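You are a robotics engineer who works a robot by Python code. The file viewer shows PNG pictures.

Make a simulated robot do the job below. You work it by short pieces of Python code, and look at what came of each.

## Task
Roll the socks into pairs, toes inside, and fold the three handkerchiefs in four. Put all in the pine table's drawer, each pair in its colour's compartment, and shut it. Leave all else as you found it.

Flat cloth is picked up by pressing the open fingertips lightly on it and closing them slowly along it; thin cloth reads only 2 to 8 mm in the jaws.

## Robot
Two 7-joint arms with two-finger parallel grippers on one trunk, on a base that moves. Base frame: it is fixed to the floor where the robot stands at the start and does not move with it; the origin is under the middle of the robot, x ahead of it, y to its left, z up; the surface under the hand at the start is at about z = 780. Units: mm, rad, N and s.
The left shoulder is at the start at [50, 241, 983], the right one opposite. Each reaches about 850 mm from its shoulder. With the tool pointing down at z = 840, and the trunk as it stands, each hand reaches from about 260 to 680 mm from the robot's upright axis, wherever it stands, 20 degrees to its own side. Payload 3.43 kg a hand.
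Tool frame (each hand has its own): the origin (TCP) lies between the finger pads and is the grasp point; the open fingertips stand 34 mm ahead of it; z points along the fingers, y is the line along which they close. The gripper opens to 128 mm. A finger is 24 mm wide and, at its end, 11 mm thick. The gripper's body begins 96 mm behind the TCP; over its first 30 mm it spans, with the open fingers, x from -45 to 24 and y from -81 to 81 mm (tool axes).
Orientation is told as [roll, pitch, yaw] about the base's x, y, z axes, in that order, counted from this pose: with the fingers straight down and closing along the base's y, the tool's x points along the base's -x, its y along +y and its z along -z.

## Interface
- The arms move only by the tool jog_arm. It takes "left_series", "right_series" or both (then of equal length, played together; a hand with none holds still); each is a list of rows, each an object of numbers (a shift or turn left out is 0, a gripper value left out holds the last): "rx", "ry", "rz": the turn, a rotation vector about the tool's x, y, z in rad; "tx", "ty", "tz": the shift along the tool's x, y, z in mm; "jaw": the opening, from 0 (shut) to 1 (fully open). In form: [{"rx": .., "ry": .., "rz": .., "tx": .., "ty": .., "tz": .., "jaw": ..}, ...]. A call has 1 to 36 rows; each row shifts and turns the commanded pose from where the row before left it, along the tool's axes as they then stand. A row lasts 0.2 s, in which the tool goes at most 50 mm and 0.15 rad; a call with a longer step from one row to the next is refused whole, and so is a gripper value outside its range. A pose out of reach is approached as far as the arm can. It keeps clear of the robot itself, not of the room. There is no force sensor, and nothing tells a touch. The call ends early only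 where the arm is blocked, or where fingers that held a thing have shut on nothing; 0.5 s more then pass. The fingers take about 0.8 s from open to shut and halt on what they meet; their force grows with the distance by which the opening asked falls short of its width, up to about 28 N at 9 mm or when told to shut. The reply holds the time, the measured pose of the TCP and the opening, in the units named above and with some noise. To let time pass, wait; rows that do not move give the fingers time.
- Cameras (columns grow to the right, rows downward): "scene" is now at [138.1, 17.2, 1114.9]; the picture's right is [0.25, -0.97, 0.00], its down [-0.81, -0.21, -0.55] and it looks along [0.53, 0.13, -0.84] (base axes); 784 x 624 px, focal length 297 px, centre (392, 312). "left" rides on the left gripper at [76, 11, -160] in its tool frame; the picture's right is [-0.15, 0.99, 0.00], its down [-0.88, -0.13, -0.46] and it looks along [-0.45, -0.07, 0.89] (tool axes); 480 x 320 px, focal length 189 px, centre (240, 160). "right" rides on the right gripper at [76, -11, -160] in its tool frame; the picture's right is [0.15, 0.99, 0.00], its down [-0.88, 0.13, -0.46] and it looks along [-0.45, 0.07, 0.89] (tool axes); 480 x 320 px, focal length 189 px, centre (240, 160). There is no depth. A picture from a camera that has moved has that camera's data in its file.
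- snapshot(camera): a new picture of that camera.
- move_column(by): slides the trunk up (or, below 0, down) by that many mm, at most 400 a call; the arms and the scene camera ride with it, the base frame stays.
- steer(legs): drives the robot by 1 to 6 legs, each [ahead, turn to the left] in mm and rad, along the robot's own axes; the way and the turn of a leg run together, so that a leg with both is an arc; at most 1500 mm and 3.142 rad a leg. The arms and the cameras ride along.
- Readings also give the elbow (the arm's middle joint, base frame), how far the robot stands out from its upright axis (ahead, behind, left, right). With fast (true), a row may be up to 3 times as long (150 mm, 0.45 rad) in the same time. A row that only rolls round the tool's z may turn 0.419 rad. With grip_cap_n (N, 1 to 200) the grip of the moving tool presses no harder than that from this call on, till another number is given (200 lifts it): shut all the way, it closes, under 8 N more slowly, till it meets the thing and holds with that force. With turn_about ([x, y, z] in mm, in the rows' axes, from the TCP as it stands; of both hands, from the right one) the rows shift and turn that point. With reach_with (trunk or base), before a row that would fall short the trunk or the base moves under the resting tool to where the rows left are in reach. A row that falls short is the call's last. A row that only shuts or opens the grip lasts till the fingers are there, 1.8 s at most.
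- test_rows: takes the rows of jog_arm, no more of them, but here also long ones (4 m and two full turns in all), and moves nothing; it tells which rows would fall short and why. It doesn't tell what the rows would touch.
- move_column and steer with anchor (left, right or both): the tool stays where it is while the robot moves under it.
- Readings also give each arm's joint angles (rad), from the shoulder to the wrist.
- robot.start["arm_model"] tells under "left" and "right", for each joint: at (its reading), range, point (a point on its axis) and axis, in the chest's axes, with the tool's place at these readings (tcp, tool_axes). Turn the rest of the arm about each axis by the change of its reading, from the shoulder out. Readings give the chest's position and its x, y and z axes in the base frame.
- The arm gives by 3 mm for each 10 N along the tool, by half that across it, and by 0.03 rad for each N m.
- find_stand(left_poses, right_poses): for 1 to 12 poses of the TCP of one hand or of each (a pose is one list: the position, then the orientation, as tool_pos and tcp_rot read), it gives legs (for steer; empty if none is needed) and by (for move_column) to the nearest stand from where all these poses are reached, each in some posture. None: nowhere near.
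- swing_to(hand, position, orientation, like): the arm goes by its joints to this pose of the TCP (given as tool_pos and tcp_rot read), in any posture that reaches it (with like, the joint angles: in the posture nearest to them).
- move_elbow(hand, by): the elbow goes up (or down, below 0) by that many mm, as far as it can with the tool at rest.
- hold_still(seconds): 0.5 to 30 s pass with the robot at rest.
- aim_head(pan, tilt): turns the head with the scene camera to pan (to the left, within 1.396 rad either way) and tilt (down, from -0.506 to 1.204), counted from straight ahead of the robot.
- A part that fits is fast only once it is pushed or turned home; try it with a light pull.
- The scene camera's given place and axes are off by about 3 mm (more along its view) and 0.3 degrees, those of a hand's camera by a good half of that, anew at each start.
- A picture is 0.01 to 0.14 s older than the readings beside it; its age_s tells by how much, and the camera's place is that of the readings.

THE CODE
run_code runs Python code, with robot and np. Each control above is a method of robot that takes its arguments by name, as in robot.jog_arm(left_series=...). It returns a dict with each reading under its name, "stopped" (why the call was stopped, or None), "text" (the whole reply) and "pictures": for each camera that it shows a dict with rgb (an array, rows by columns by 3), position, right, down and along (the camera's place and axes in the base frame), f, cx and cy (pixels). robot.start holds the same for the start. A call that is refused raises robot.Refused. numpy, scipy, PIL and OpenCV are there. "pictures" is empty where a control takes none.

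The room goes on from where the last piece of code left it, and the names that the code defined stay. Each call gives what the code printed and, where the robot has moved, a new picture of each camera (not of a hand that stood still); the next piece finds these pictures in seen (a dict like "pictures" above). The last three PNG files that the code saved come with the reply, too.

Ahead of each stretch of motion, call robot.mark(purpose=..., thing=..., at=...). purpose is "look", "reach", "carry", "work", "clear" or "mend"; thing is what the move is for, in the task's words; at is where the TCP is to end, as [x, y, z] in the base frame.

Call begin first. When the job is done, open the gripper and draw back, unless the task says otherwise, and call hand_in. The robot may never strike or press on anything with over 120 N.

Request:
begin()

```text
The code runs in /workdir/runs/start0.
time_s: 0.0
left_tool_pos: [470.1, 388.9, 796.0]
left_tcp_rot: [0.002, 0.0, 0.0]
left_opening: 128.0
left_joint angles: [-0.731, 2.241, 0.511, 1.628, 2.059, -1.241, 0.379]
left_elbow: [197.0, 478.0, 1120.0]
right_tool_pos: [421.8, -127.4, 830.1]
right_tcp_rot: [0.004, -0.002, 0.002]
right_opening: 128.0
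right_joint angles: [1.714, 0.618, -1.475, 1.861, -1.408, 1.703, -1.883]
right_elbow: [311.0, -404.0, 1022.0]
trunk travel left (down, up): [-154.0, 247.0]
robot x, y, heading: [-1.5, 1.4, -0.001]
stands out: [520.0, 280.0, 550.0, 460.0]
chest position: [-0.0, 0.0, 982.7]
chest axes: [[1.0, 0.0, 0.0], [0.0, 1.0, 0.0], [0.0, 0.0, 1.0]]
head pan, tilt: [0.248, 0.99]
at 0 s; pictures: scene, right, left
```

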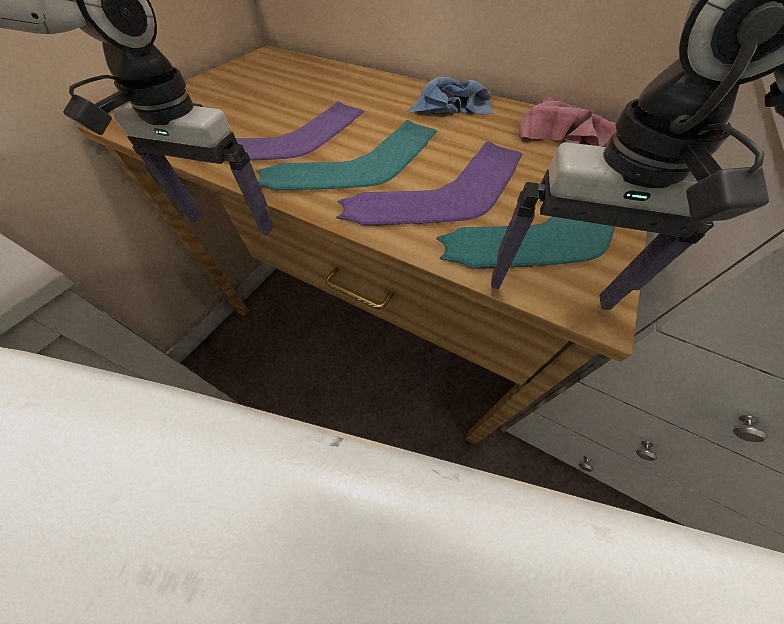

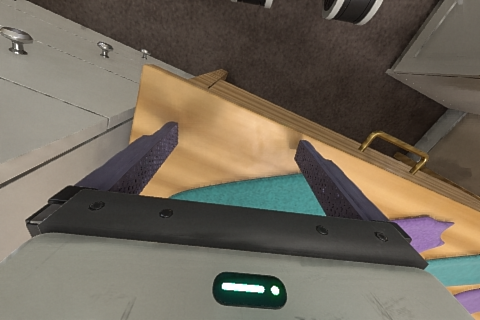

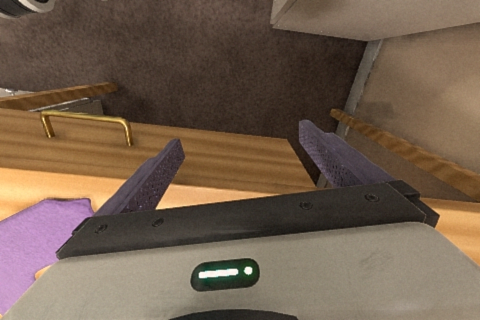

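```python
import numpy as np, cv2
from PIL import Image
s=robot.start
print(s.keys())
for k,v in s.items():
    if k not in('pictures','text'): print(k,v)
for c,p in s['pictures'].items():
    print(c,{k:(v if k!='rgb' else v.shape) for k,v in p.items()})
im=s['pictures']['scene']['rgb']
Image.fromarray(im[0:400,150:700]).resize((1650,1200),Image.LANCZOS).save('a.png')
```

```text
dict_keys(['stopped', 'text', 'time_s', 'left_tool_pos', 'left_tcp_rot', 'left_opening', 'left_joint angles', 'left_elbow', 'right_tool_pos', 'right_tcp_rot', 'right_opening', 'right_joint angles', 'right_elbow', 'trunk travel left (down, up)', 'robot x, y, heading', 'stands out', 'chest position', 'chest axes', 'head pan, tilt', 'pictures', 'arm_model'])
stopped None
time_s 0.0
left_tool_pos [470.1, 388.9, 796.0]
left_tcp_rot [0.002, 0.0, 0.0]
left_opening 128.0
left_joint angles [-0.731, 2.241, 0.511, 1.628, 2.059, -1.241, 0.379]
left_elbow [197.0, 478.0, 1120.0]
right_tool_pos [421.8, -127.4, 830.1]
right_tcp_rot [0.004, -0.002, 0.002]
right_opening 128.0
right_joint angles [1.714, 0.618, -1.475, 1.861, -1.408, 1.703, -1.883]
right_elbow [311.0, -404.0, 1022.0]
trunk travel left (down, up) [-154.0, 247.0]
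robot x, y, heading [-1.5, 1.4, -0.001]
stands out [520.0, 280.0, 550.0, 460.0]
chest position [-0.0, 0.0, 982.7]
chest axes [[1.0, 0.0, 0.0], [0.0, 1.0, 0.0], [0.0, 0.0, 1.0]]
head pan, tilt [0.248, 0.99]
arm_model {'left': {'at': [-0.73129, 2.24135, 0.51103, 1.62839, 2.05896, -1.24128, 0.37839], 'range': [[-1.15192, 2.96706], [-0.40143, 2.56563], [-2.56563, 2.56563], [0.03491, 2.51327], [-2.86234, 2.86234], [-2.00713, 2.00713], [-3.00197, 3.00197]], 'point': [[50.0, 176.8, 0.0], [50.0, 241.2, 0.0], [88.6, 314.0, 43.0], [196.8, 477.9, 137.4], [290.5, 459.8, 115.3], [470.0, 388.7, 49.3], [470.0, 388.7, -5.7]], 'axis': [[0.0, -1.0, 0.0], [0.7443, 0.0, -0.6678], [-0.415, -0.7835, -0.4625], [-0.0924, 0.5421, -0.8352], [-0.8797, 0.3485, 0.3235], [-0.3687, -0.9296, -0.001], [-0.0004, -0.001, 1.0]], 'slides': [False, False, False, False, False, False, False], 'tcp': [470.1, 388.9, -186.7], 'tool_axes': [[-1.0, -0.0008, -0.0004], [-0.0008, 1.0, 0.001], [0.0004, 0.001, -1.0]]}, 'right': {'at': [1.71322, 0.61767, -1.47533, 1.85965, -1.409, 1.70379, -1.88408], 'range': [[-1.15192, 2.96706], [-0.40143, 2.56563], [-2.56563, 2.56563], [0.03491, 2.51327], [-2.86234, 2.86234], [-2.00713, 2.00713], [-3.00197, 3.00197]], 'point': [[50.0, -176.7, 0.0], [50.0, -241.1, 0.0], [125.1, -295.0, 10.8], [311.3, -404.4, 39.4], [359.2, -320.4, 55.6], [421.2, -128.0, 83.4], [421.3, -127.9, 28.4]], 'axis': [[0.0, -1.0, 0.0], [0.1419, 0.0, -0.9899], [0.807, -0.5791, 0.1157], [-0.1958, -0.0777, 0.9776], [0.3041, 0.9429, 0.1358], [-0.9517, 0.3071, -0.0015], [0.0024, 0.0027, -1.0]], 'slides': [False, False, False, False, False, False, False], 'tcp': [421.8, -127.4, -152.6], 'tool_axes': [[-1.0, -0.001, -0.0024], [-0.001, 1.0, 0.0026], [0.0024, 0.0027, -1.0]]}}
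scene {'position': array([ 138.1,   17.2, 1114.9]), 'right': array([ 0.2452, -0.9695,  0.    ]), 'down': array([-0.8106, -0.2051, -0.5485]), 'along': array([ 0.5317,  0.1345, -0.8362]), 'f': 296.7, 'cx': 392.0, 'cy': 312.0, 'age_s': 0.112, 'rgb': (624, 784, 3)}
right {'position': array([ 344.9, -139.1,  990.2]), 'right': array([-0.1491,  0.9888,  0.0031]), 'down': array([0.8789, 0.1312, 0.4586]), 'along': array([ 0.453 ,  0.071 , -0.8887]), 'f': 188.8, 'cx': 240.0, 'cy': 160.0, 'age_s': 0.102, 'rgb': (320, 480, 3)}
left {'position': array([395.5, 400.6, 956. ]), 'right': array([0.1441, 0.9895, 0.0017]), 'down': array([ 0.8805, -0.129 ,  0.4561]), 'along': array([ 0.4514, -0.0642, -0.89  ]), 'f': 188.8, 'cx': 240.0, 'cy': 160.0, 'age_s': 0.109, 'rgb': (320, 480, 3)}
at 0 s; pictures: a.png
```

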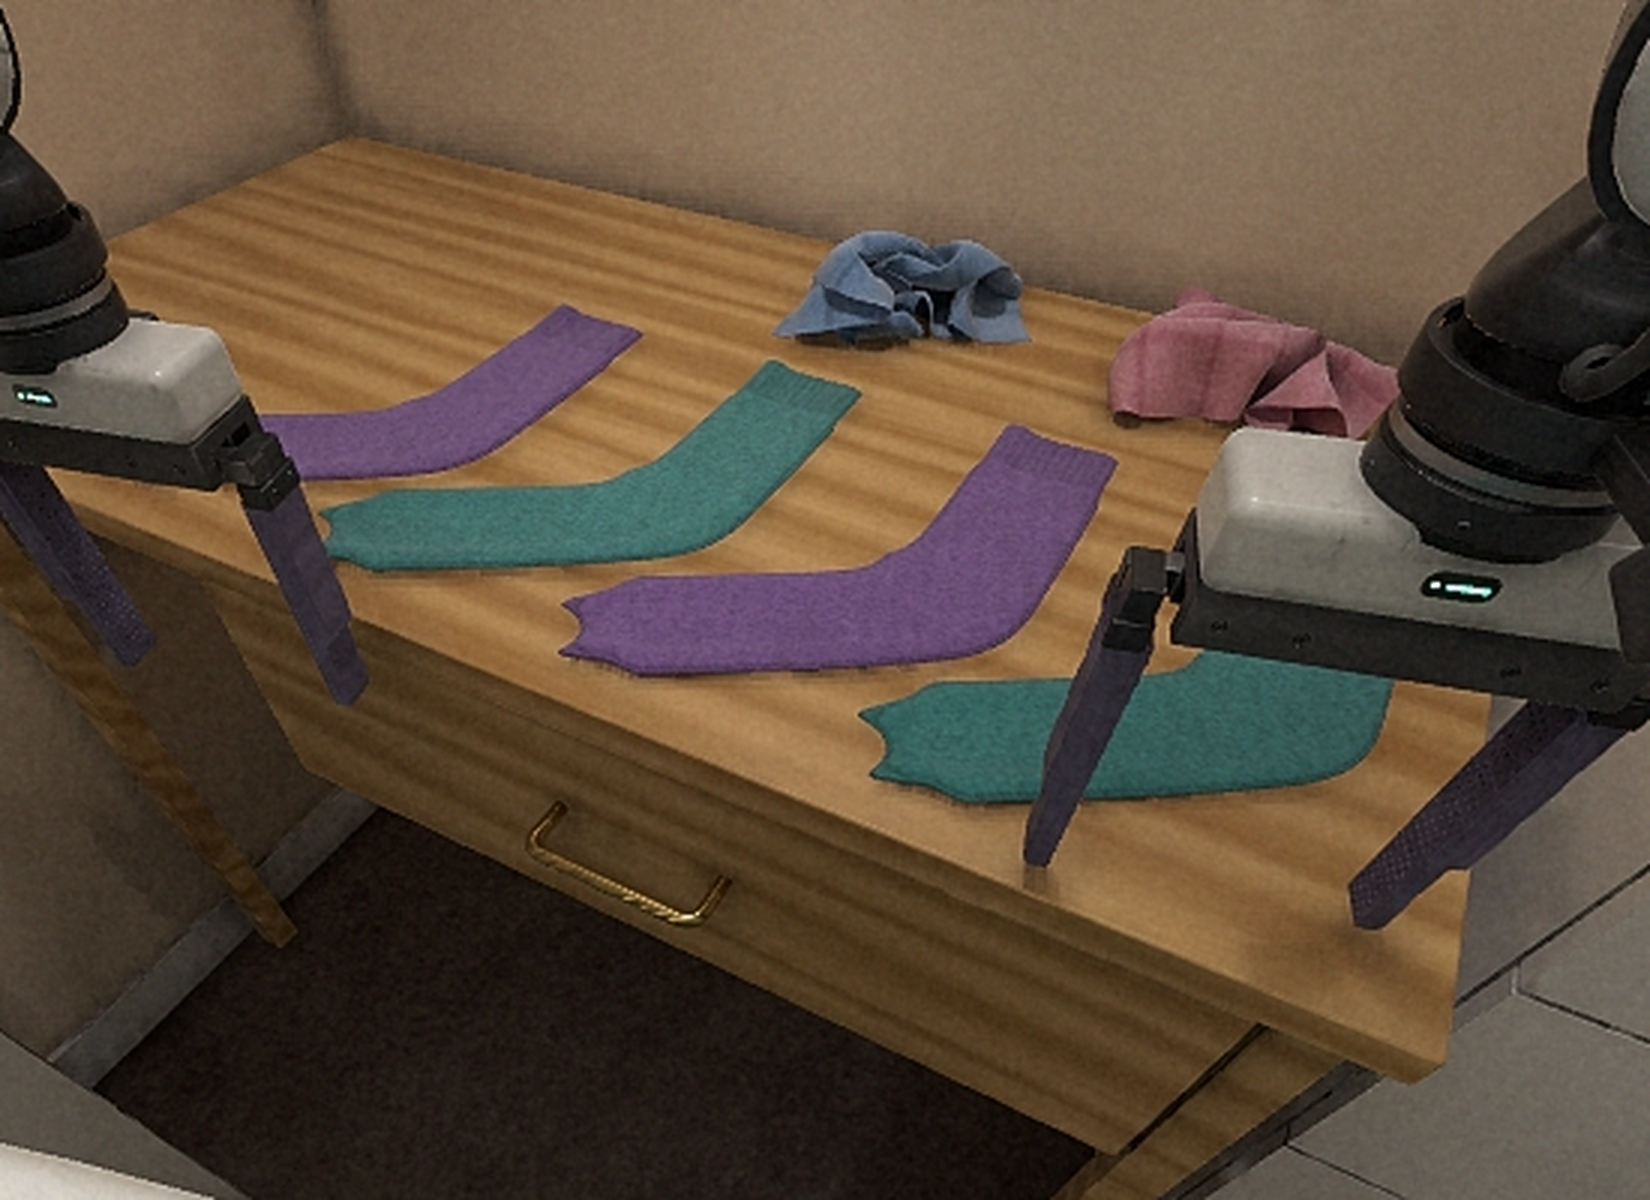

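```python
from scipy.spatial.transform import Rotation as Rot
def ray(p,u,v):
    d=np.array(p['along'])+np.array(p['right'])*(u-p['cx'])/p['f']+np.array(p['down'])*(v-p['cy'])/p['f']
    return np.array(p['position'],float),d/np.linalg.norm(d)
def bp(p,u,v,z=780):
    o,d=ray(p,u,v); return o+d*(z-o[2])/d[2]
def proj(p,X):
    X=np.asarray(X,float)-p['position']
    z=X@p['along']
    return np.stack([p['cx']+p['f']*(X@p['right'])/z,p['cy']+p['f']*(X@p['down'])/z],-1)
def tri(obs):
    A=np.zeros((3,3));b=np.zeros(3)
    for p,u,v in obs:
        o,d=ray(p,u,v);M=np.eye(3)-np.outer(d,d);A+=M;b+=M@o
    X=np.linalg.solve(A,b)
    return X,[np.round(proj(p,X)-[u,v],1) for p,u,v in obs]
def top(p,xr=(300,1100),yr=(-400,900),z=780,sc=1.2,name='top.png',grid=50,save=True):
    H=int((xr[1]-xr[0])*sc);W=int((yr[1]-yr[0])*sc)
    yy,xx=np.meshgrid(yr[1]-np.arange(W)/sc,xr[1]-np.arange(H)/sc)
    X=np.stack([xx,yy,np.full_like(xx,z)],-1)
    uv=proj(p,X).astype(np.float32)
    bad=((X-p['position'])@p['along'])<=0
    uv[bad]=-10
    o=cv2.remap(np.ascontiguousarray(p['rgb']),uv[...,0],uv[...,1],cv2.INTER_CUBIC)
    if grid:
        g=o.copy()
        for x in range(int(np.ceil(xr[0]/grid)*grid),int(xr[1]),grid):
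            r=int((xr[1]-x)*sc);cv2.line(g,(0,r),(W,r),(255,255,255),1);cv2.putText(o,str(x),(2,r-2),0,0.45,(255,255,0),1);cv2.putText(g,str(x),(2,r-2),0,0.45,(255,255,0),1)
        for y in range(int(np.ceil(yr[0]/grid)*grid),int(yr[1]),grid):
            c=int((yr[1]-y)*sc);cv2.line(g,(c,0),(c,H),(255,255,255),1);cv2.putText(o,str(y),(c+2,12),0,0.45,(255,255,0),1);cv2.putText(g,str(y),(c+2,12),0,0.45,(255,255,0),1)
        o=cv2.addWeighted(o,0.75,g,0.25,0)
    if save: Image.fromarray(o).save(name)
    return o
def crop(p,box,sc=3,name='crop.png'):
    im=p['rgb'][box[1]:box[3],box[0]:box[2]]
    Image.fromarray(im).resize((int(im.shape[1]*sc),int(im.shape[0]*sc)),Image.LANCZOS).save(name)
P=s['pictures']
top(P['scene'])
print(tri([(P['scene'],632,353),(P['right'],143,65)]))
print(tri([(P['scene'],336,267),(P['right'],412,171),(P['left'],131,144)]))
print(tri([(P['scene'],391,293),(P['right'],362,149),(P['left'],51,137)]))
crop(P['right'],(0,0,480,320),3,'r.png')
crop(P['left'],(0,0,480,320),3,'l.png')
```

```text
(array([ 361.46445594, -229.76094635,  784.90312494]), [array([1.5, 0.5]), array([1.6, 0.9])])
(array([481.80217976, 215.85513662, 682.23334488]), [array([-0.3,  2.4]), array([0.4, 2.4]), array([-0.5, -0.1])])
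(array([451.64007297,  99.0821242 , 681.26262462]), [array([-0.4,  0.8]), array([-0.5,  1.8]), array([-0.8, -1.1])])
at 0 s; pictures: top.png, r.png, l.png
```

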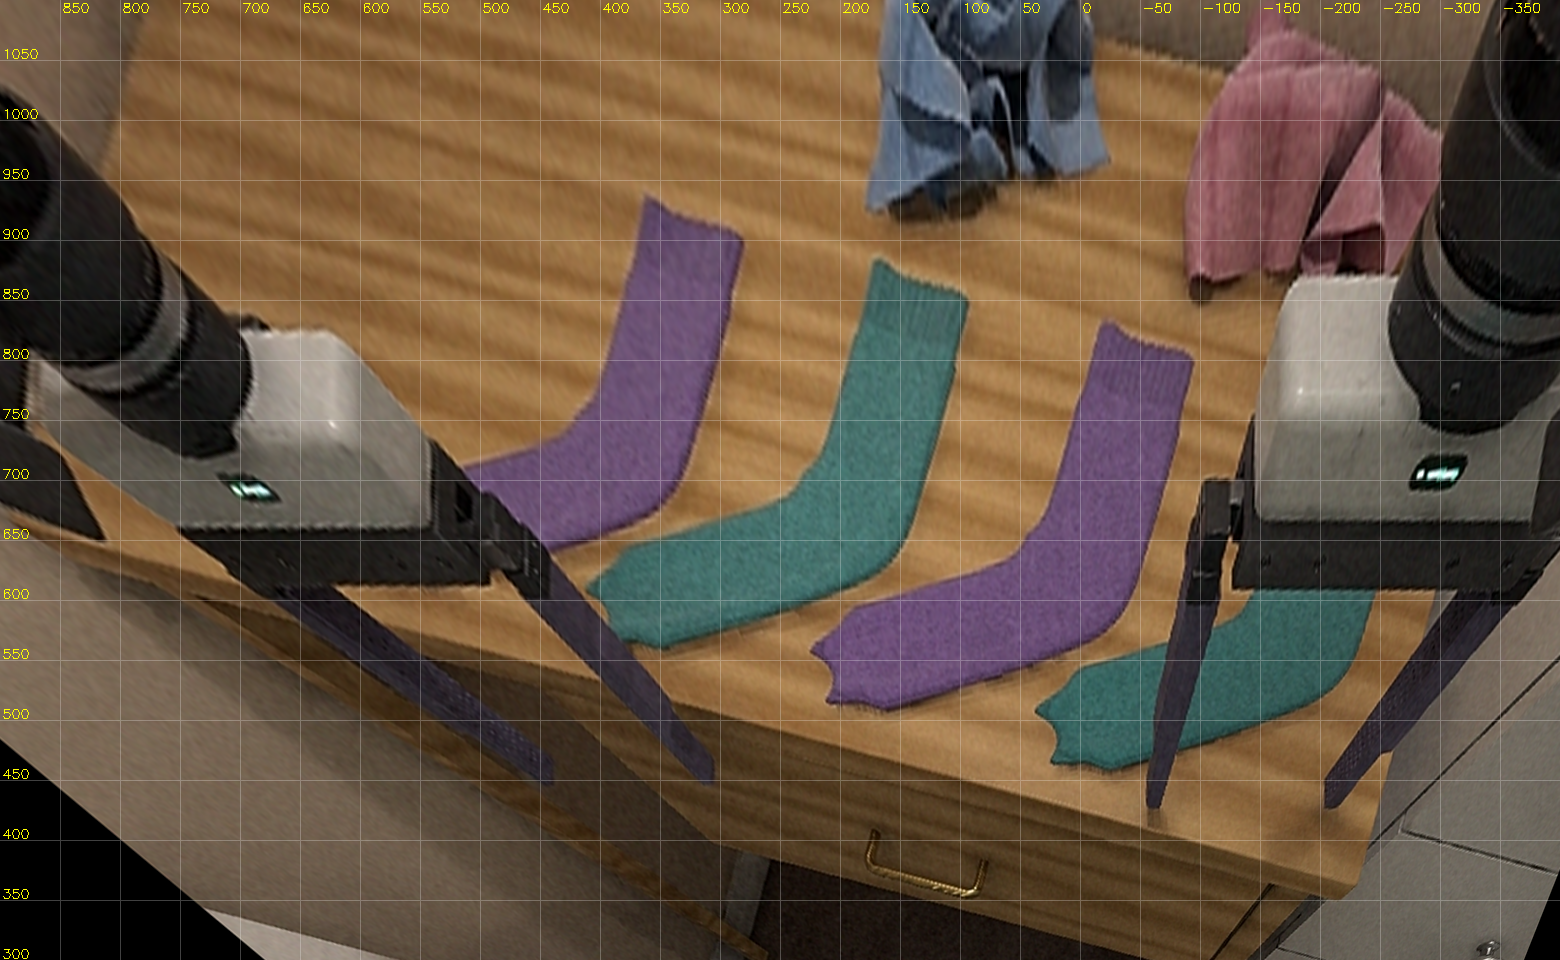

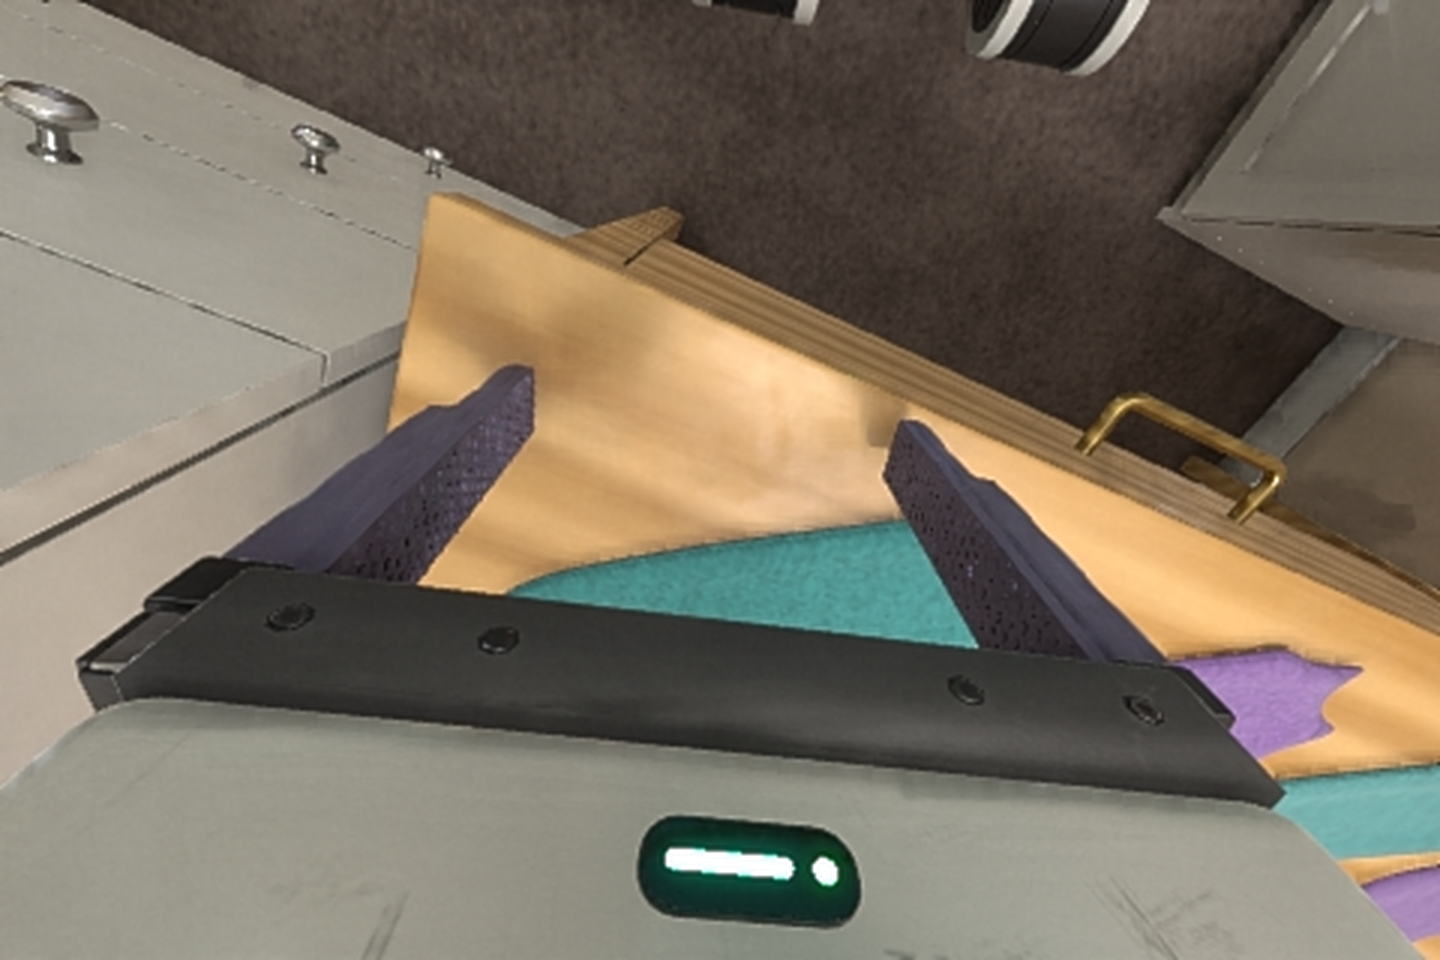

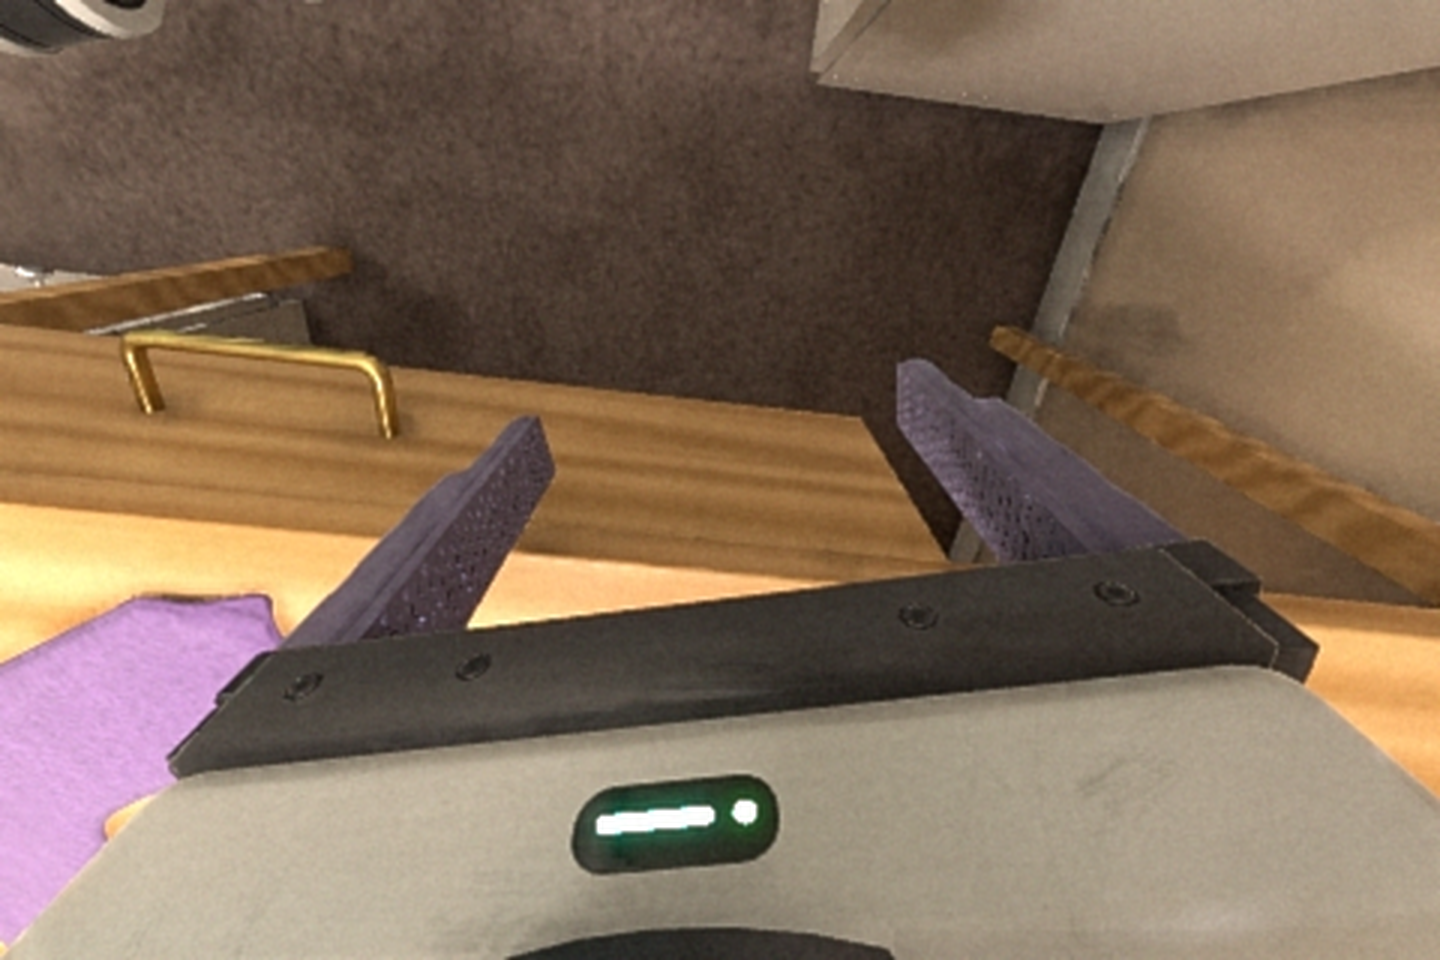

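```python
robot.mark(purpose="look",thing="third handkerchief",at=[421.8,-127.4,830.1])
r=robot.aim_head(pan=-0.7,tilt=0.5)
print(r['text'])
pR=robot.snapshot(camera='scene')['pictures']['scene']
Image.fromarray(pR['rgb']).resize((1568,1248),Image.LANCZOS).save('a.png')
```

```text
time_s: 1.6
left_tool_pos: [470.1, 388.9, 796.0]
left_tcp_rot: [0.002, 0.0, 0.0]
left_opening: 128.0
left_joint angles: [-0.731, 2.241, 0.511, 1.628, 2.059, -1.241, 0.379]
left_elbow: [197.0, 478.0, 1120.0]
right_tool_pos: [421.8, -127.4, 830.1]
right_tcp_rot: [0.004, -0.002, 0.002]
right_opening: 128.0
right_joint angles: [1.714, 0.618, -1.475, 1.861, -1.408, 1.703, -1.883]
right_elbow: [311.0, -404.0, 1022.0]
trunk travel left (down, up): [-154.0, 247.0]
robot x, y, heading: [-1.5, 1.4, -0.001]
stands out: [520.0, 280.0, 550.0, 460.0]
chest position: [-0.0, 0.0, 982.7]
chest axes: [[1.0, 0.0, 0.0], [0.0, 1.0, 0.0], [0.0, 0.0, 1.0]]
head pan, tilt: [-0.7, 0.499]
at 2 s; pictures: scene, a.png
```

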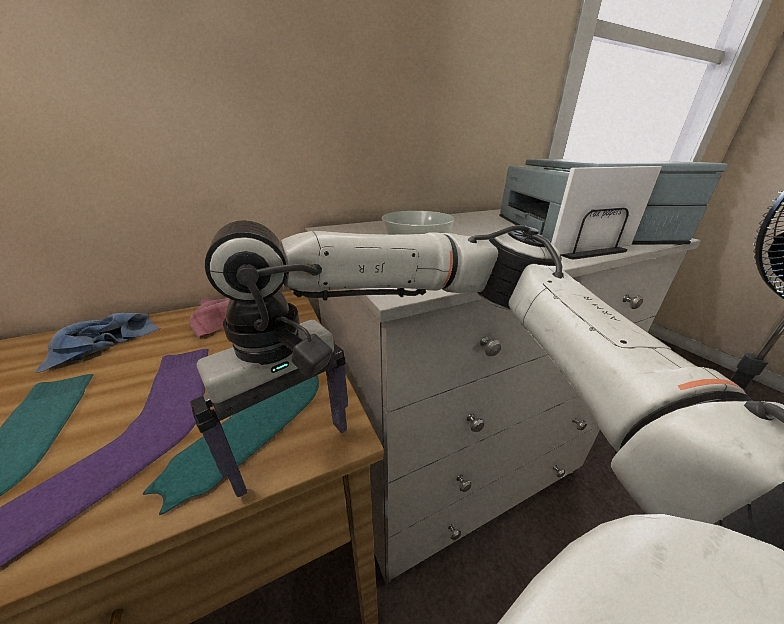

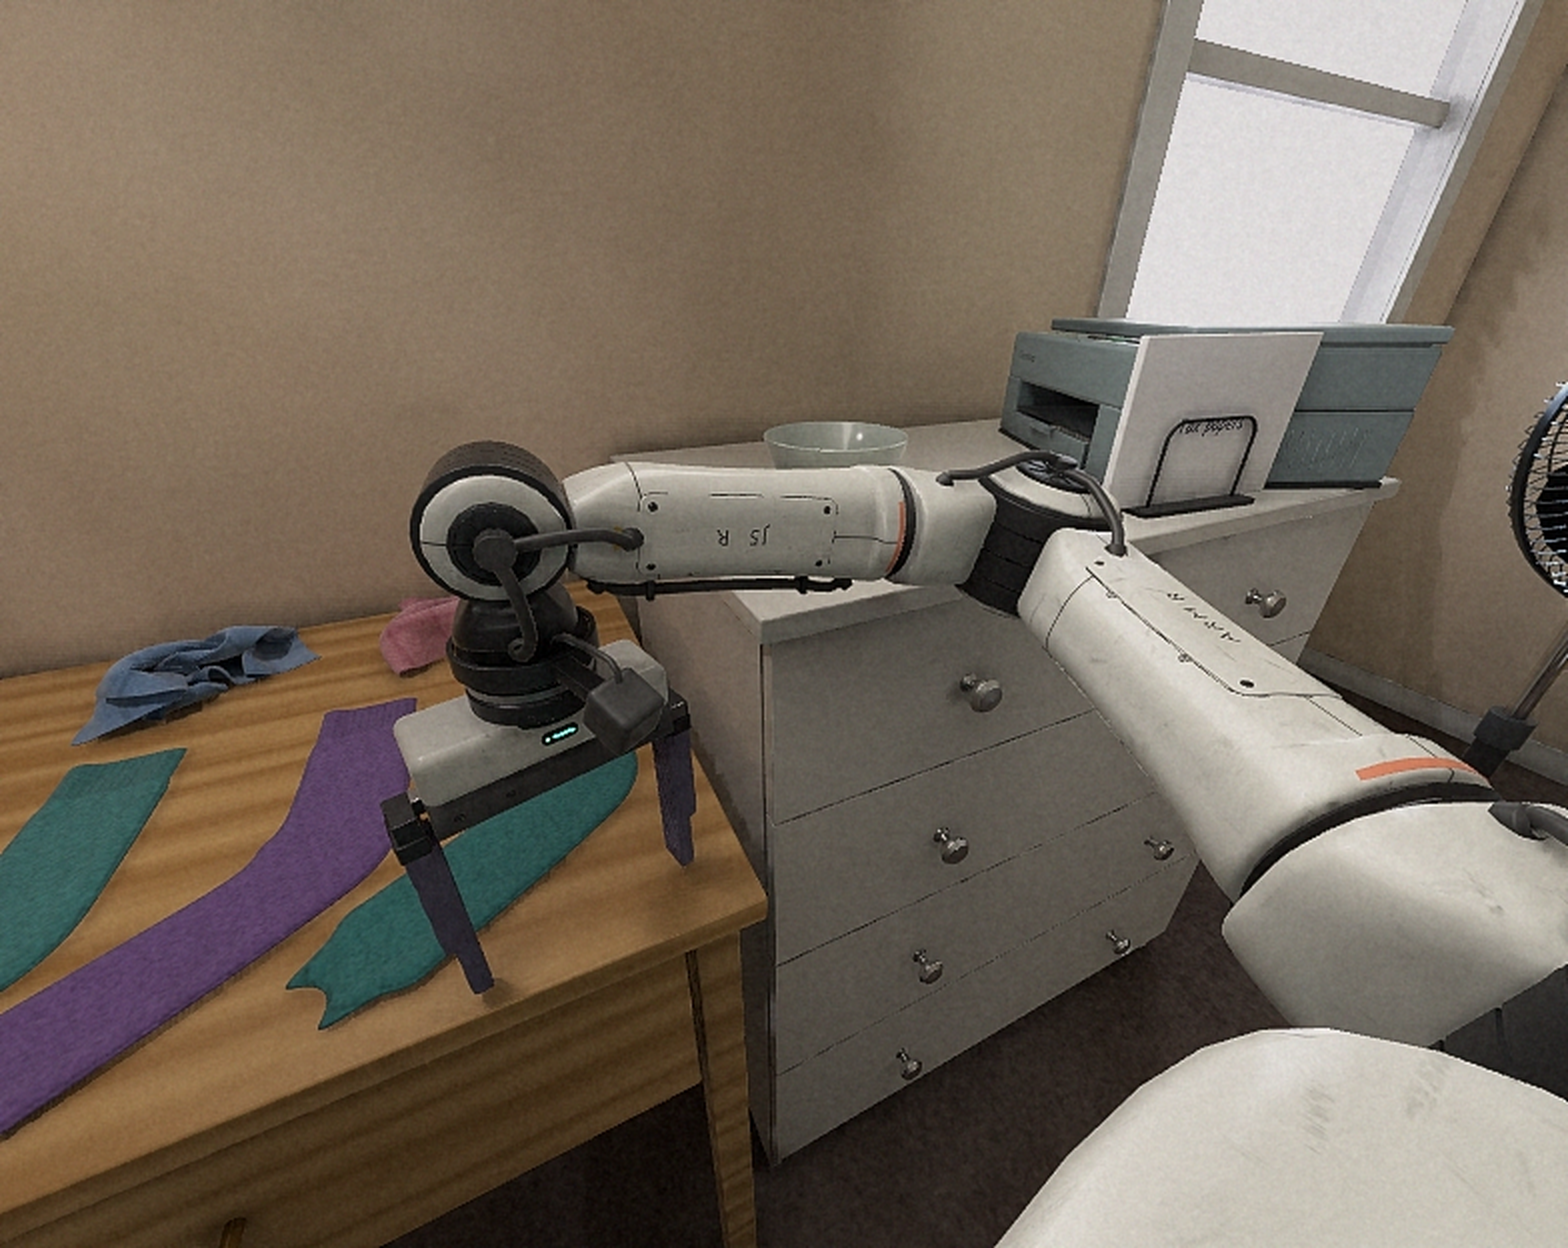

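```python
r=robot.aim_head(pan=1.2,tilt=0.5)
pL=robot.snapshot(camera='scene')['pictures']['scene']
Image.fromarray(pL['rgb']).resize((1568,1248),Image.LANCZOS).save('a.png')
print({k:v for k,v in pL.items() if k!='rgb'})
print({k:v for k,v in pR.items() if k!='rgb'})
```

```text
{'position': array([ 102.9,   84.8, 1155.4]), 'right': array([ 0.9323, -0.3617,  0.    ]), 'down': array([-0.1729, -0.4456, -0.8784]), 'along': array([ 0.3177,  0.8189, -0.478 ]), 'f': 296.7, 'cx': 392.0, 'cy': 312.0, 'age_s': 0.102}
{'position': array([ 139.6,  -58.6, 1155.4]), 'right': array([-0.6438, -0.7652,  0.    ]), 'down': array([-0.3658,  0.3077, -0.8783]), 'along': array([ 0.6721, -0.5654, -0.478 ]), 'f': 296.7, 'cx': 392.0, 'cy': 312.0, 'age_s': 0.105}
at 4 s; pictures: scene, a.png
```

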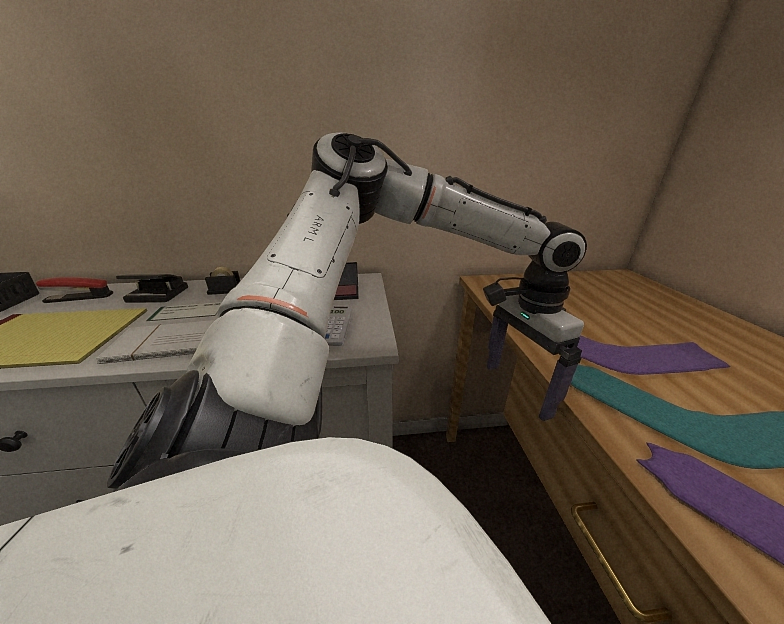

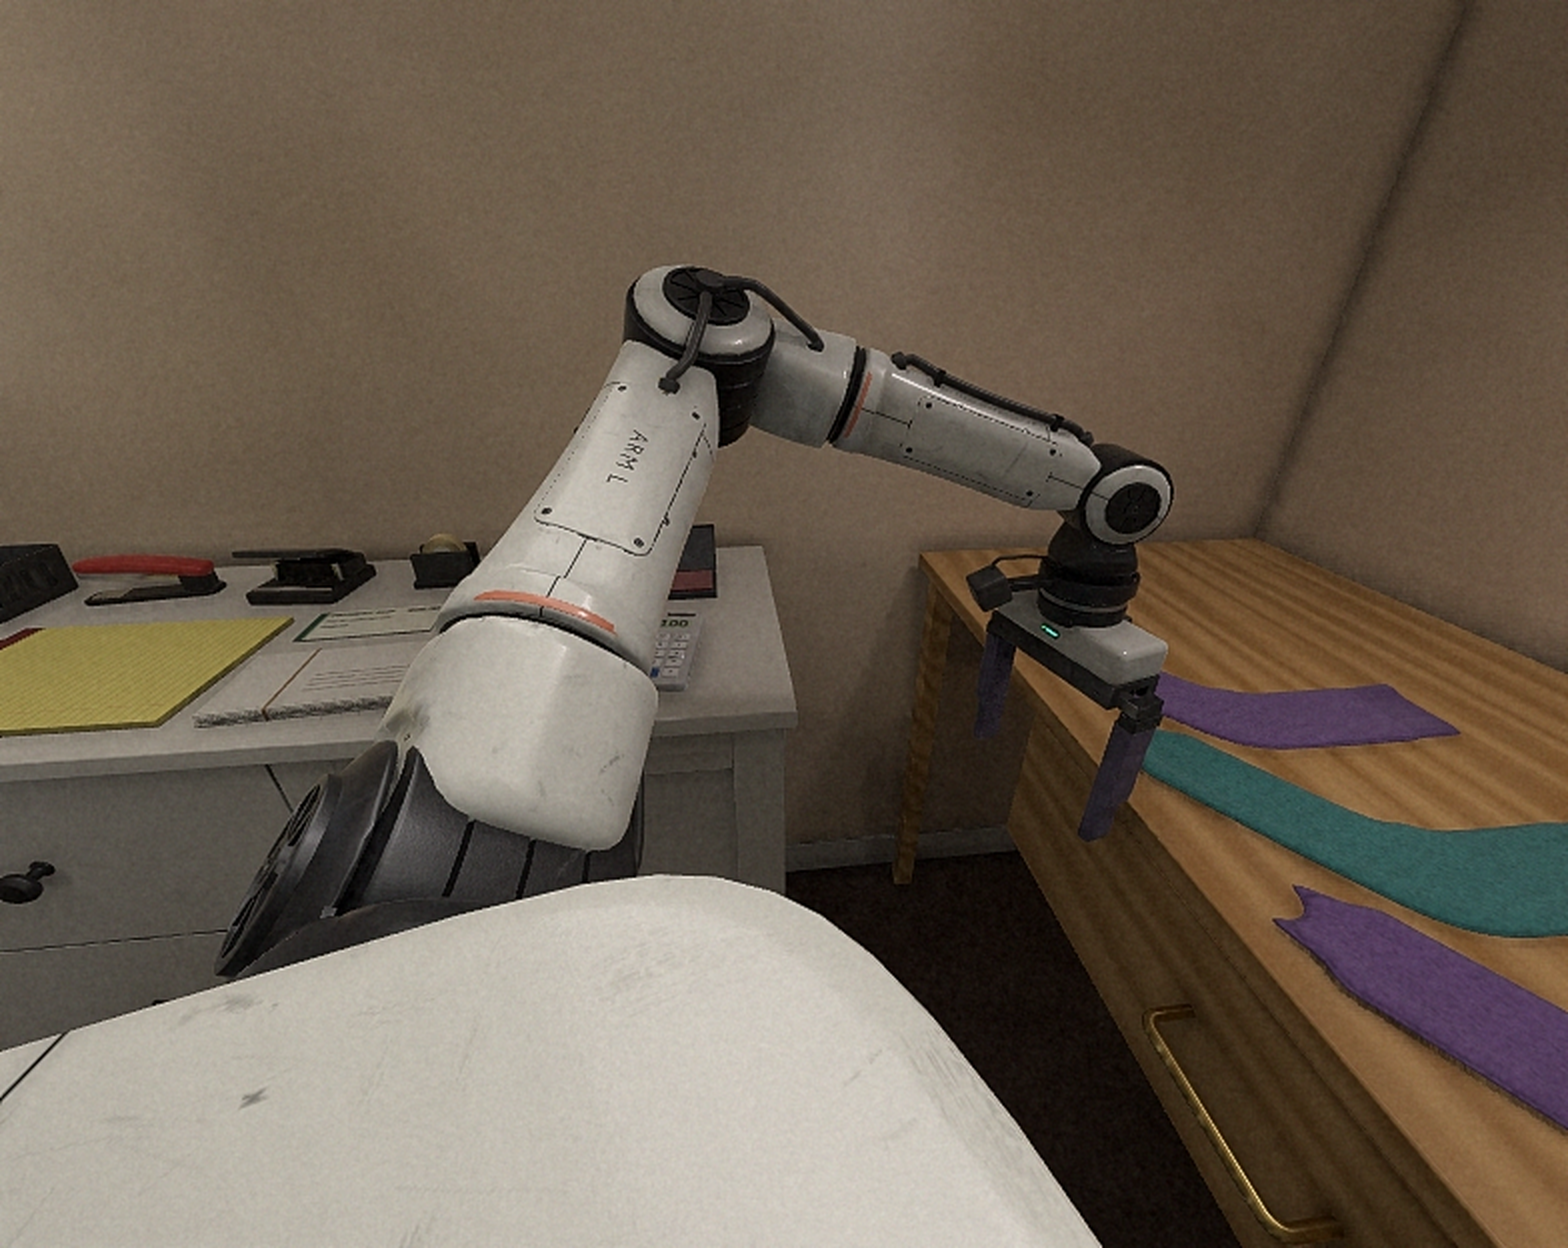

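```python
robot.mark(purpose="look",thing="socks and handkerchiefs on the pine table",at=[421.8,-127.4,1060])
r=robot.move_column(by=230)
r=robot.aim_head(pan=0.1,tilt=0.75)
print(r['text'])
p1=robot.snapshot(camera='scene')['pictures']['scene']
Image.fromarray(p1['rgb']).resize((1568,1248),Image.LANCZOS).save('a.png')
top(p1,xr=(300,1300))
```

```text
time_s: 8.9
left_tool_pos: [469.9, 389.1, 1025.8]
left_tcp_rot: [0.002, 0.0, 0.0]
left_opening: 128.0
left_joint angles: [-0.733, 2.239, 0.513, 1.628, 2.056, -1.243, 0.379]
left_elbow: [197.0, 478.0, 1350.0]
right_tool_pos: [421.5, -127.0, 1059.9]
right_tcp_rot: [0.004, -0.002, 0.002]
right_opening: 128.0
right_joint angles: [1.714, 0.618, -1.478, 1.861, -1.408, 1.702, -1.883]
right_elbow: [311.0, -404.0, 1253.0]
trunk travel left (down, up): [-384.0, 17.0]
robot x, y, heading: [-1.5, 1.4, -0.001]
stands out: [520.0, 280.0, 550.0, 460.0]
chest position: [0.0, -0.0, 1212.9]
chest axes: [[1.0, 0.0, 0.0], [0.0, 1.0, 0.0], [0.0, 0.0, 1.0]]
head pan, tilt: [0.099, 0.752]
at 9 s; pictures: scene, right, left, a.png, top.png
```

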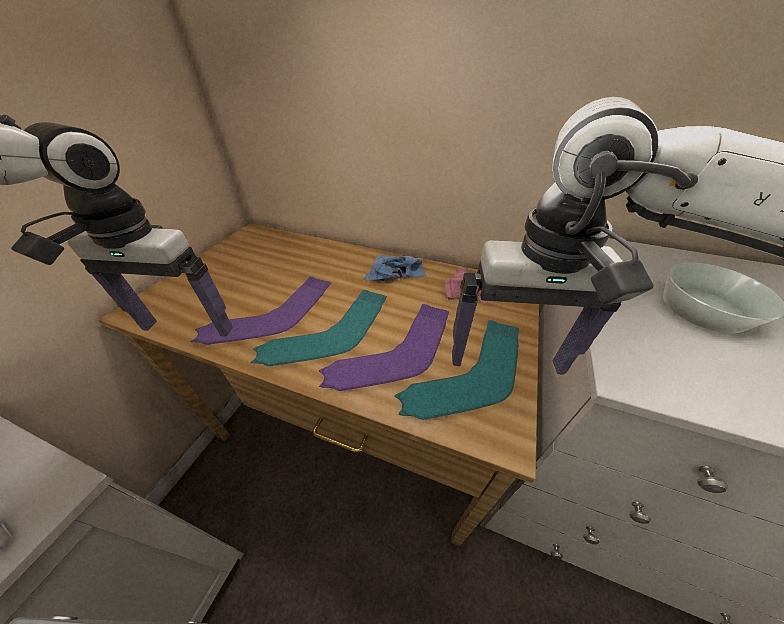

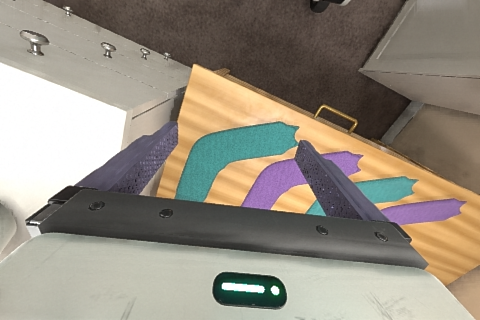

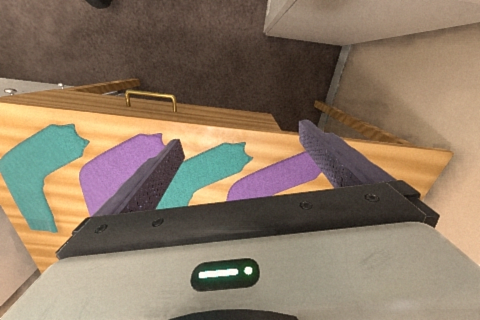

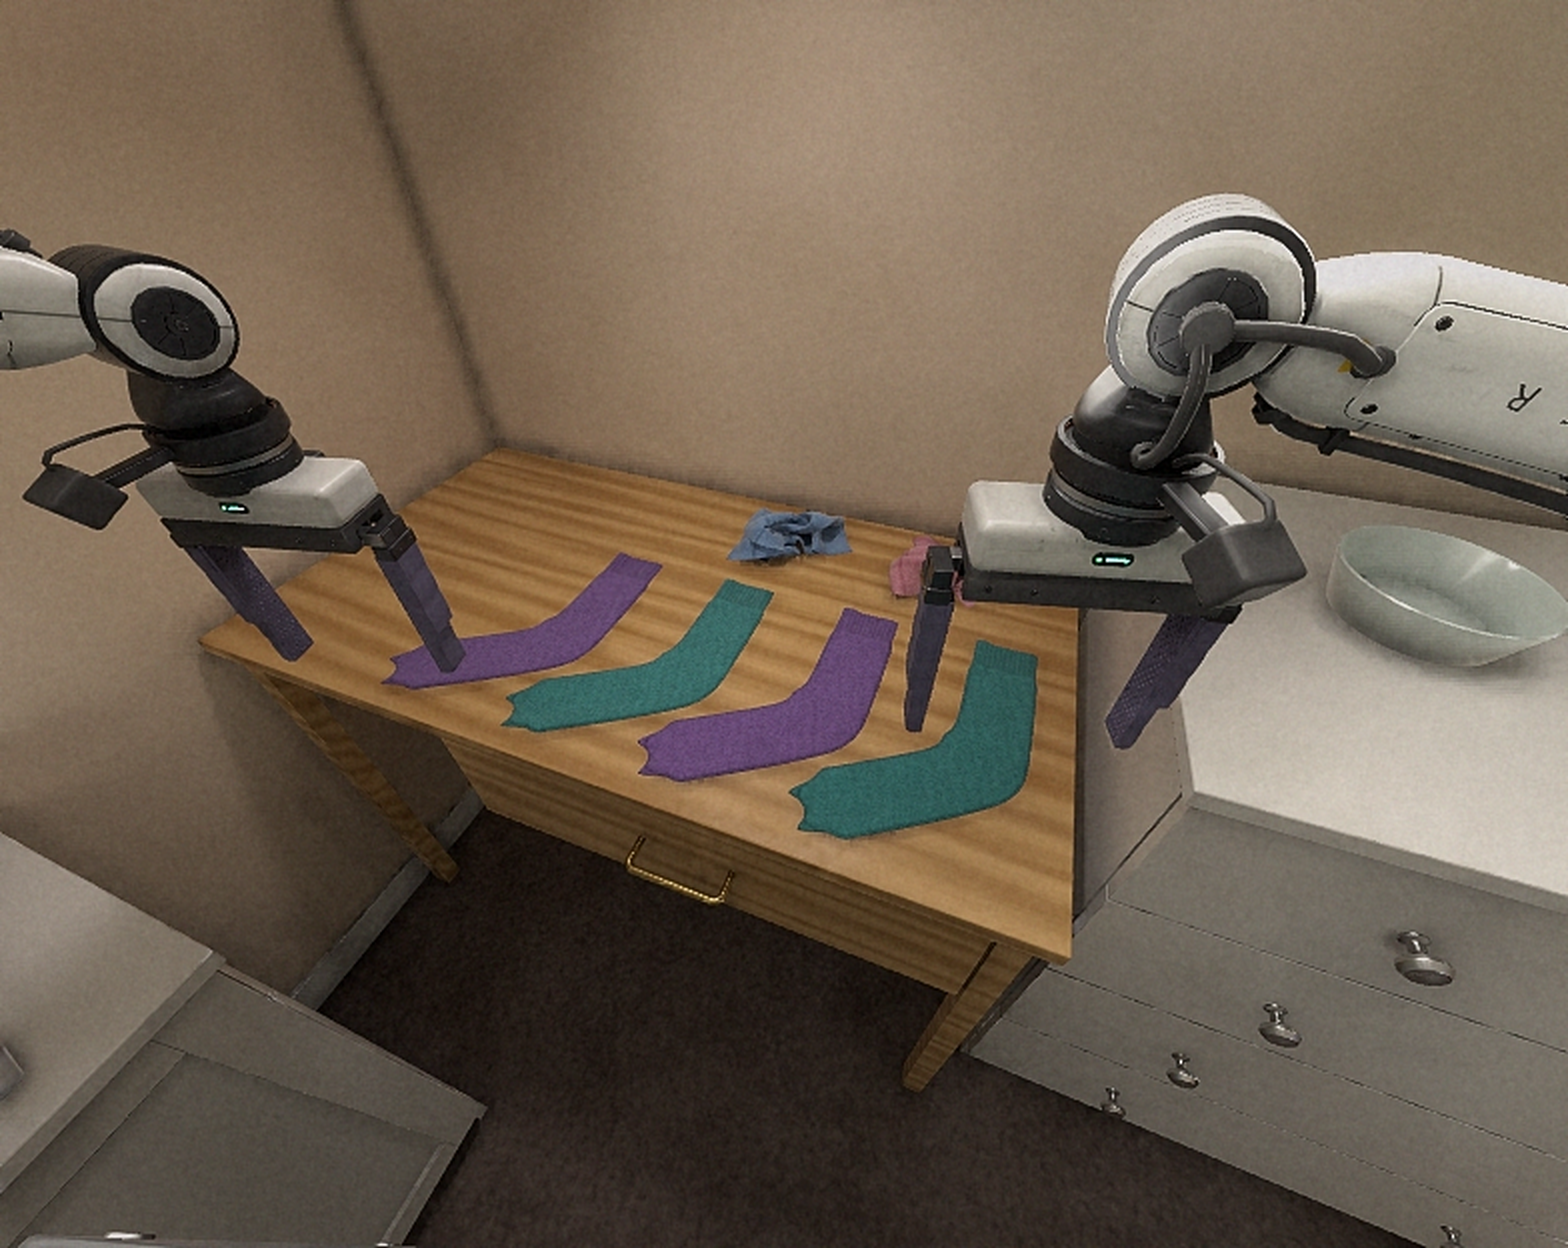

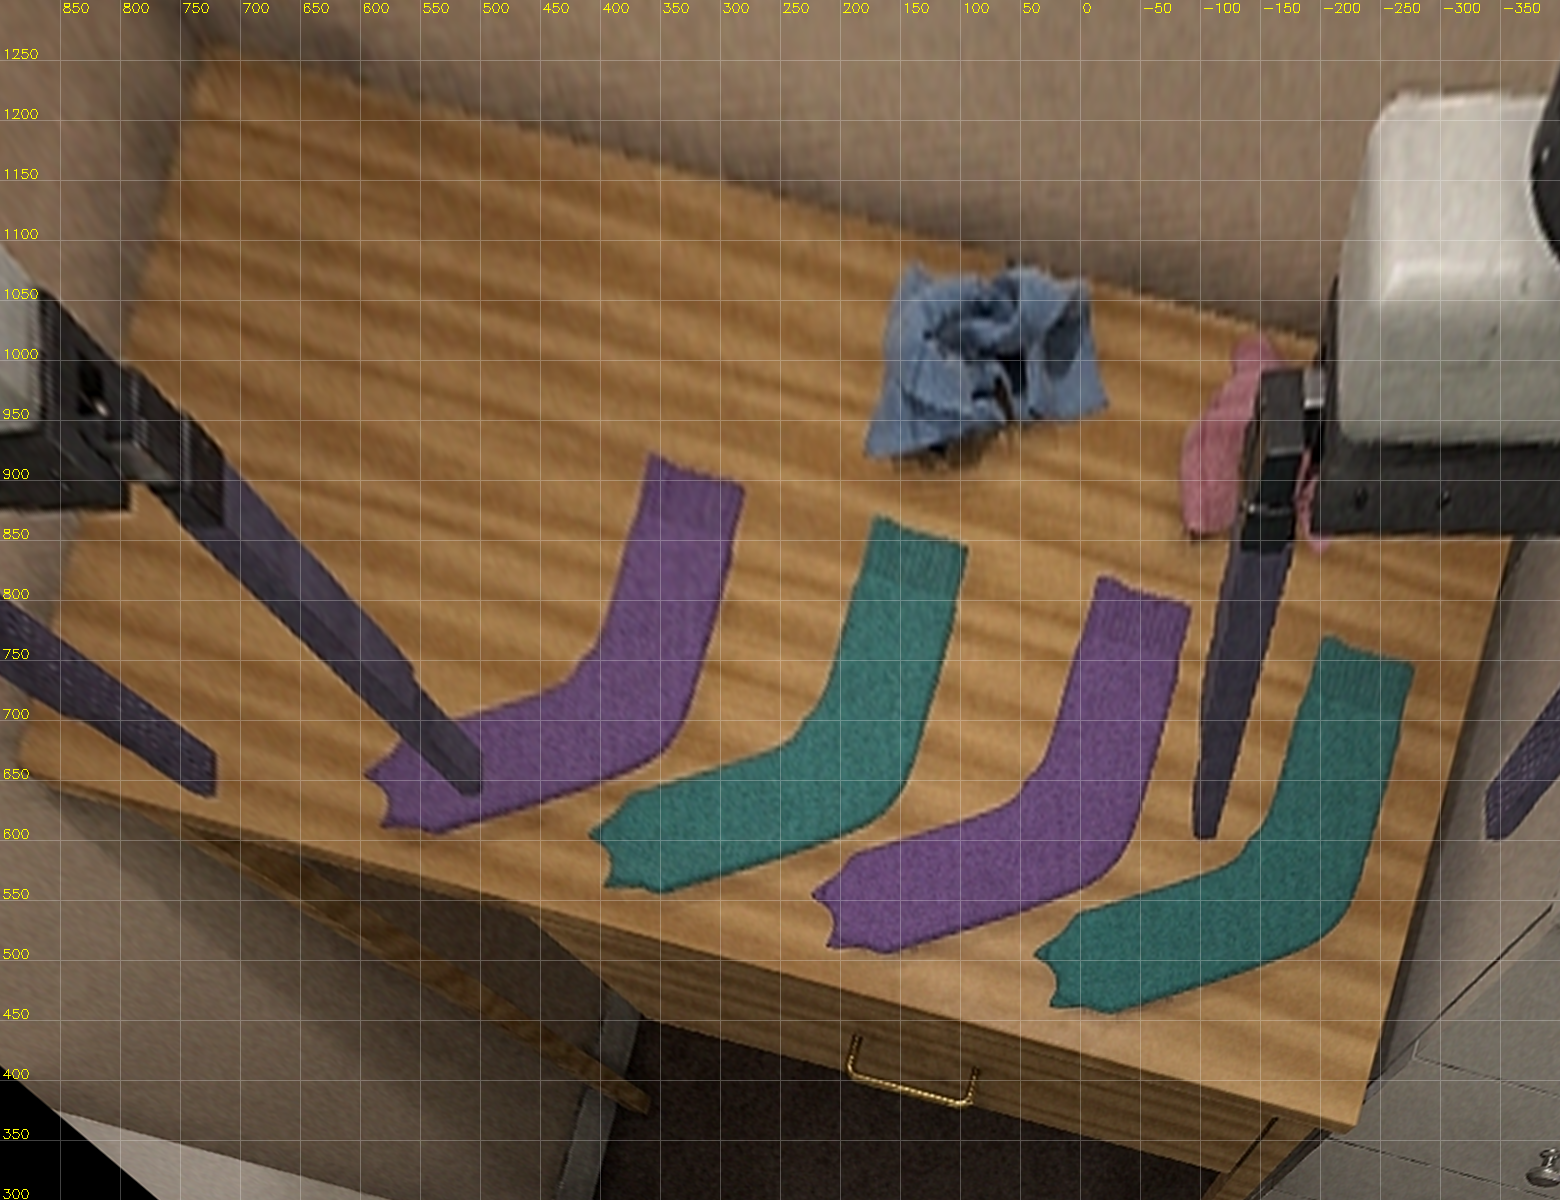

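```python
P2={c:robot.snapshot(camera=c)['pictures'][c] for c in ('left','right')}
print('FR corner',tri([(P['scene'],632,353),(P['right'],143,65),(p1,535.5,476),(pR,383,446),(P2['right'],193,64)]))
print('FL corner',tri([(p1,99.5,320),(pL,459.5,276.5),(P2['left'],452,152)]))
print('BL corner',bp(p1,249,224),bp(pL,629,269),bp(P['scene'],268,46))
print('chest corner',tri([(p1,597,396),(pR,381,310)]))
print('desk corner',tri([(p1,106,475),(pL,399,355)]))
print('desk foot',bp(p1,243,553,0))
print('legs',bp(p1,458,544,0),bp(p1,225,440,0))
print('drawer bl',tri([(p1,243,403),(P['scene'],252,257),(P['left'],288,139)]))
print('drawer br',tri([(p1,472,495),(P['scene'],523,386),(pR,351,543)]))
print('drawer tr',tri([(p1,497,471),(P['scene'],572,341),(pR,346,476)]))
crop(p1,(340,240,500,320),9,'a.png')
crop(pR,(20,290,260,390),6,'b.png')
crop(P['scene'],(400,65,630,150),7,'c.png')
```

```text
FR corner (array([ 362.46909829, -230.31259443,  784.80488935]), [array([ 1.7, -0.1]), array([1.1, 1.9]), array([0.8, 1.6]), array([ 0.5, -0.3]), array([1.1, 0.8])])
FL corner (array([650.20007557, 867.15505324, 786.62389773]), [array([0.2, 1.2]), array([ 0.6, -0.2]), array([1.2, 0.5])])
BL corner [1255.64039534  724.08310594  780.        ] [1266.97210096  721.24156601  780.        ] [1261.98682602  720.69223857  780.        ]
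chest corner (array([ 423.39703761, -277.34079289,  963.58078234]), [array([0.2, 0.1]), array([-0.2,  0.1])])
desk corner (array([287.67438039, 524.93943152, 799.03562266]), [array([ 0.8, -0.3]), array([-0.4, -0.2])])
desk foot [286.67333105 560.64426659   0.        ]
legs [ 389.21709275 -211.38408257    0.        ] [669.47786947 832.26152129   0.        ]
drawer bl (array([556.16719659, 483.33150562, 575.04100497]), [array([0.7, 1.4]), array([-0.8, -0.8]), array([0.5, 1. ])])
drawer br (array([ 374.68184398, -162.28154917,  592.02788931]), [array([4.1, 3.2]), array([-3.3, -1.4]), array([-3. , -0.9])])
drawer tr (array([ 375.11868863, -170.62401474,  761.08007526]), [array([0.9, 0.3]), array([-0.3,  1.3]), array([-1.7, -0.7])])
at 9 s; pictures: a.png, b.png, c.png
```

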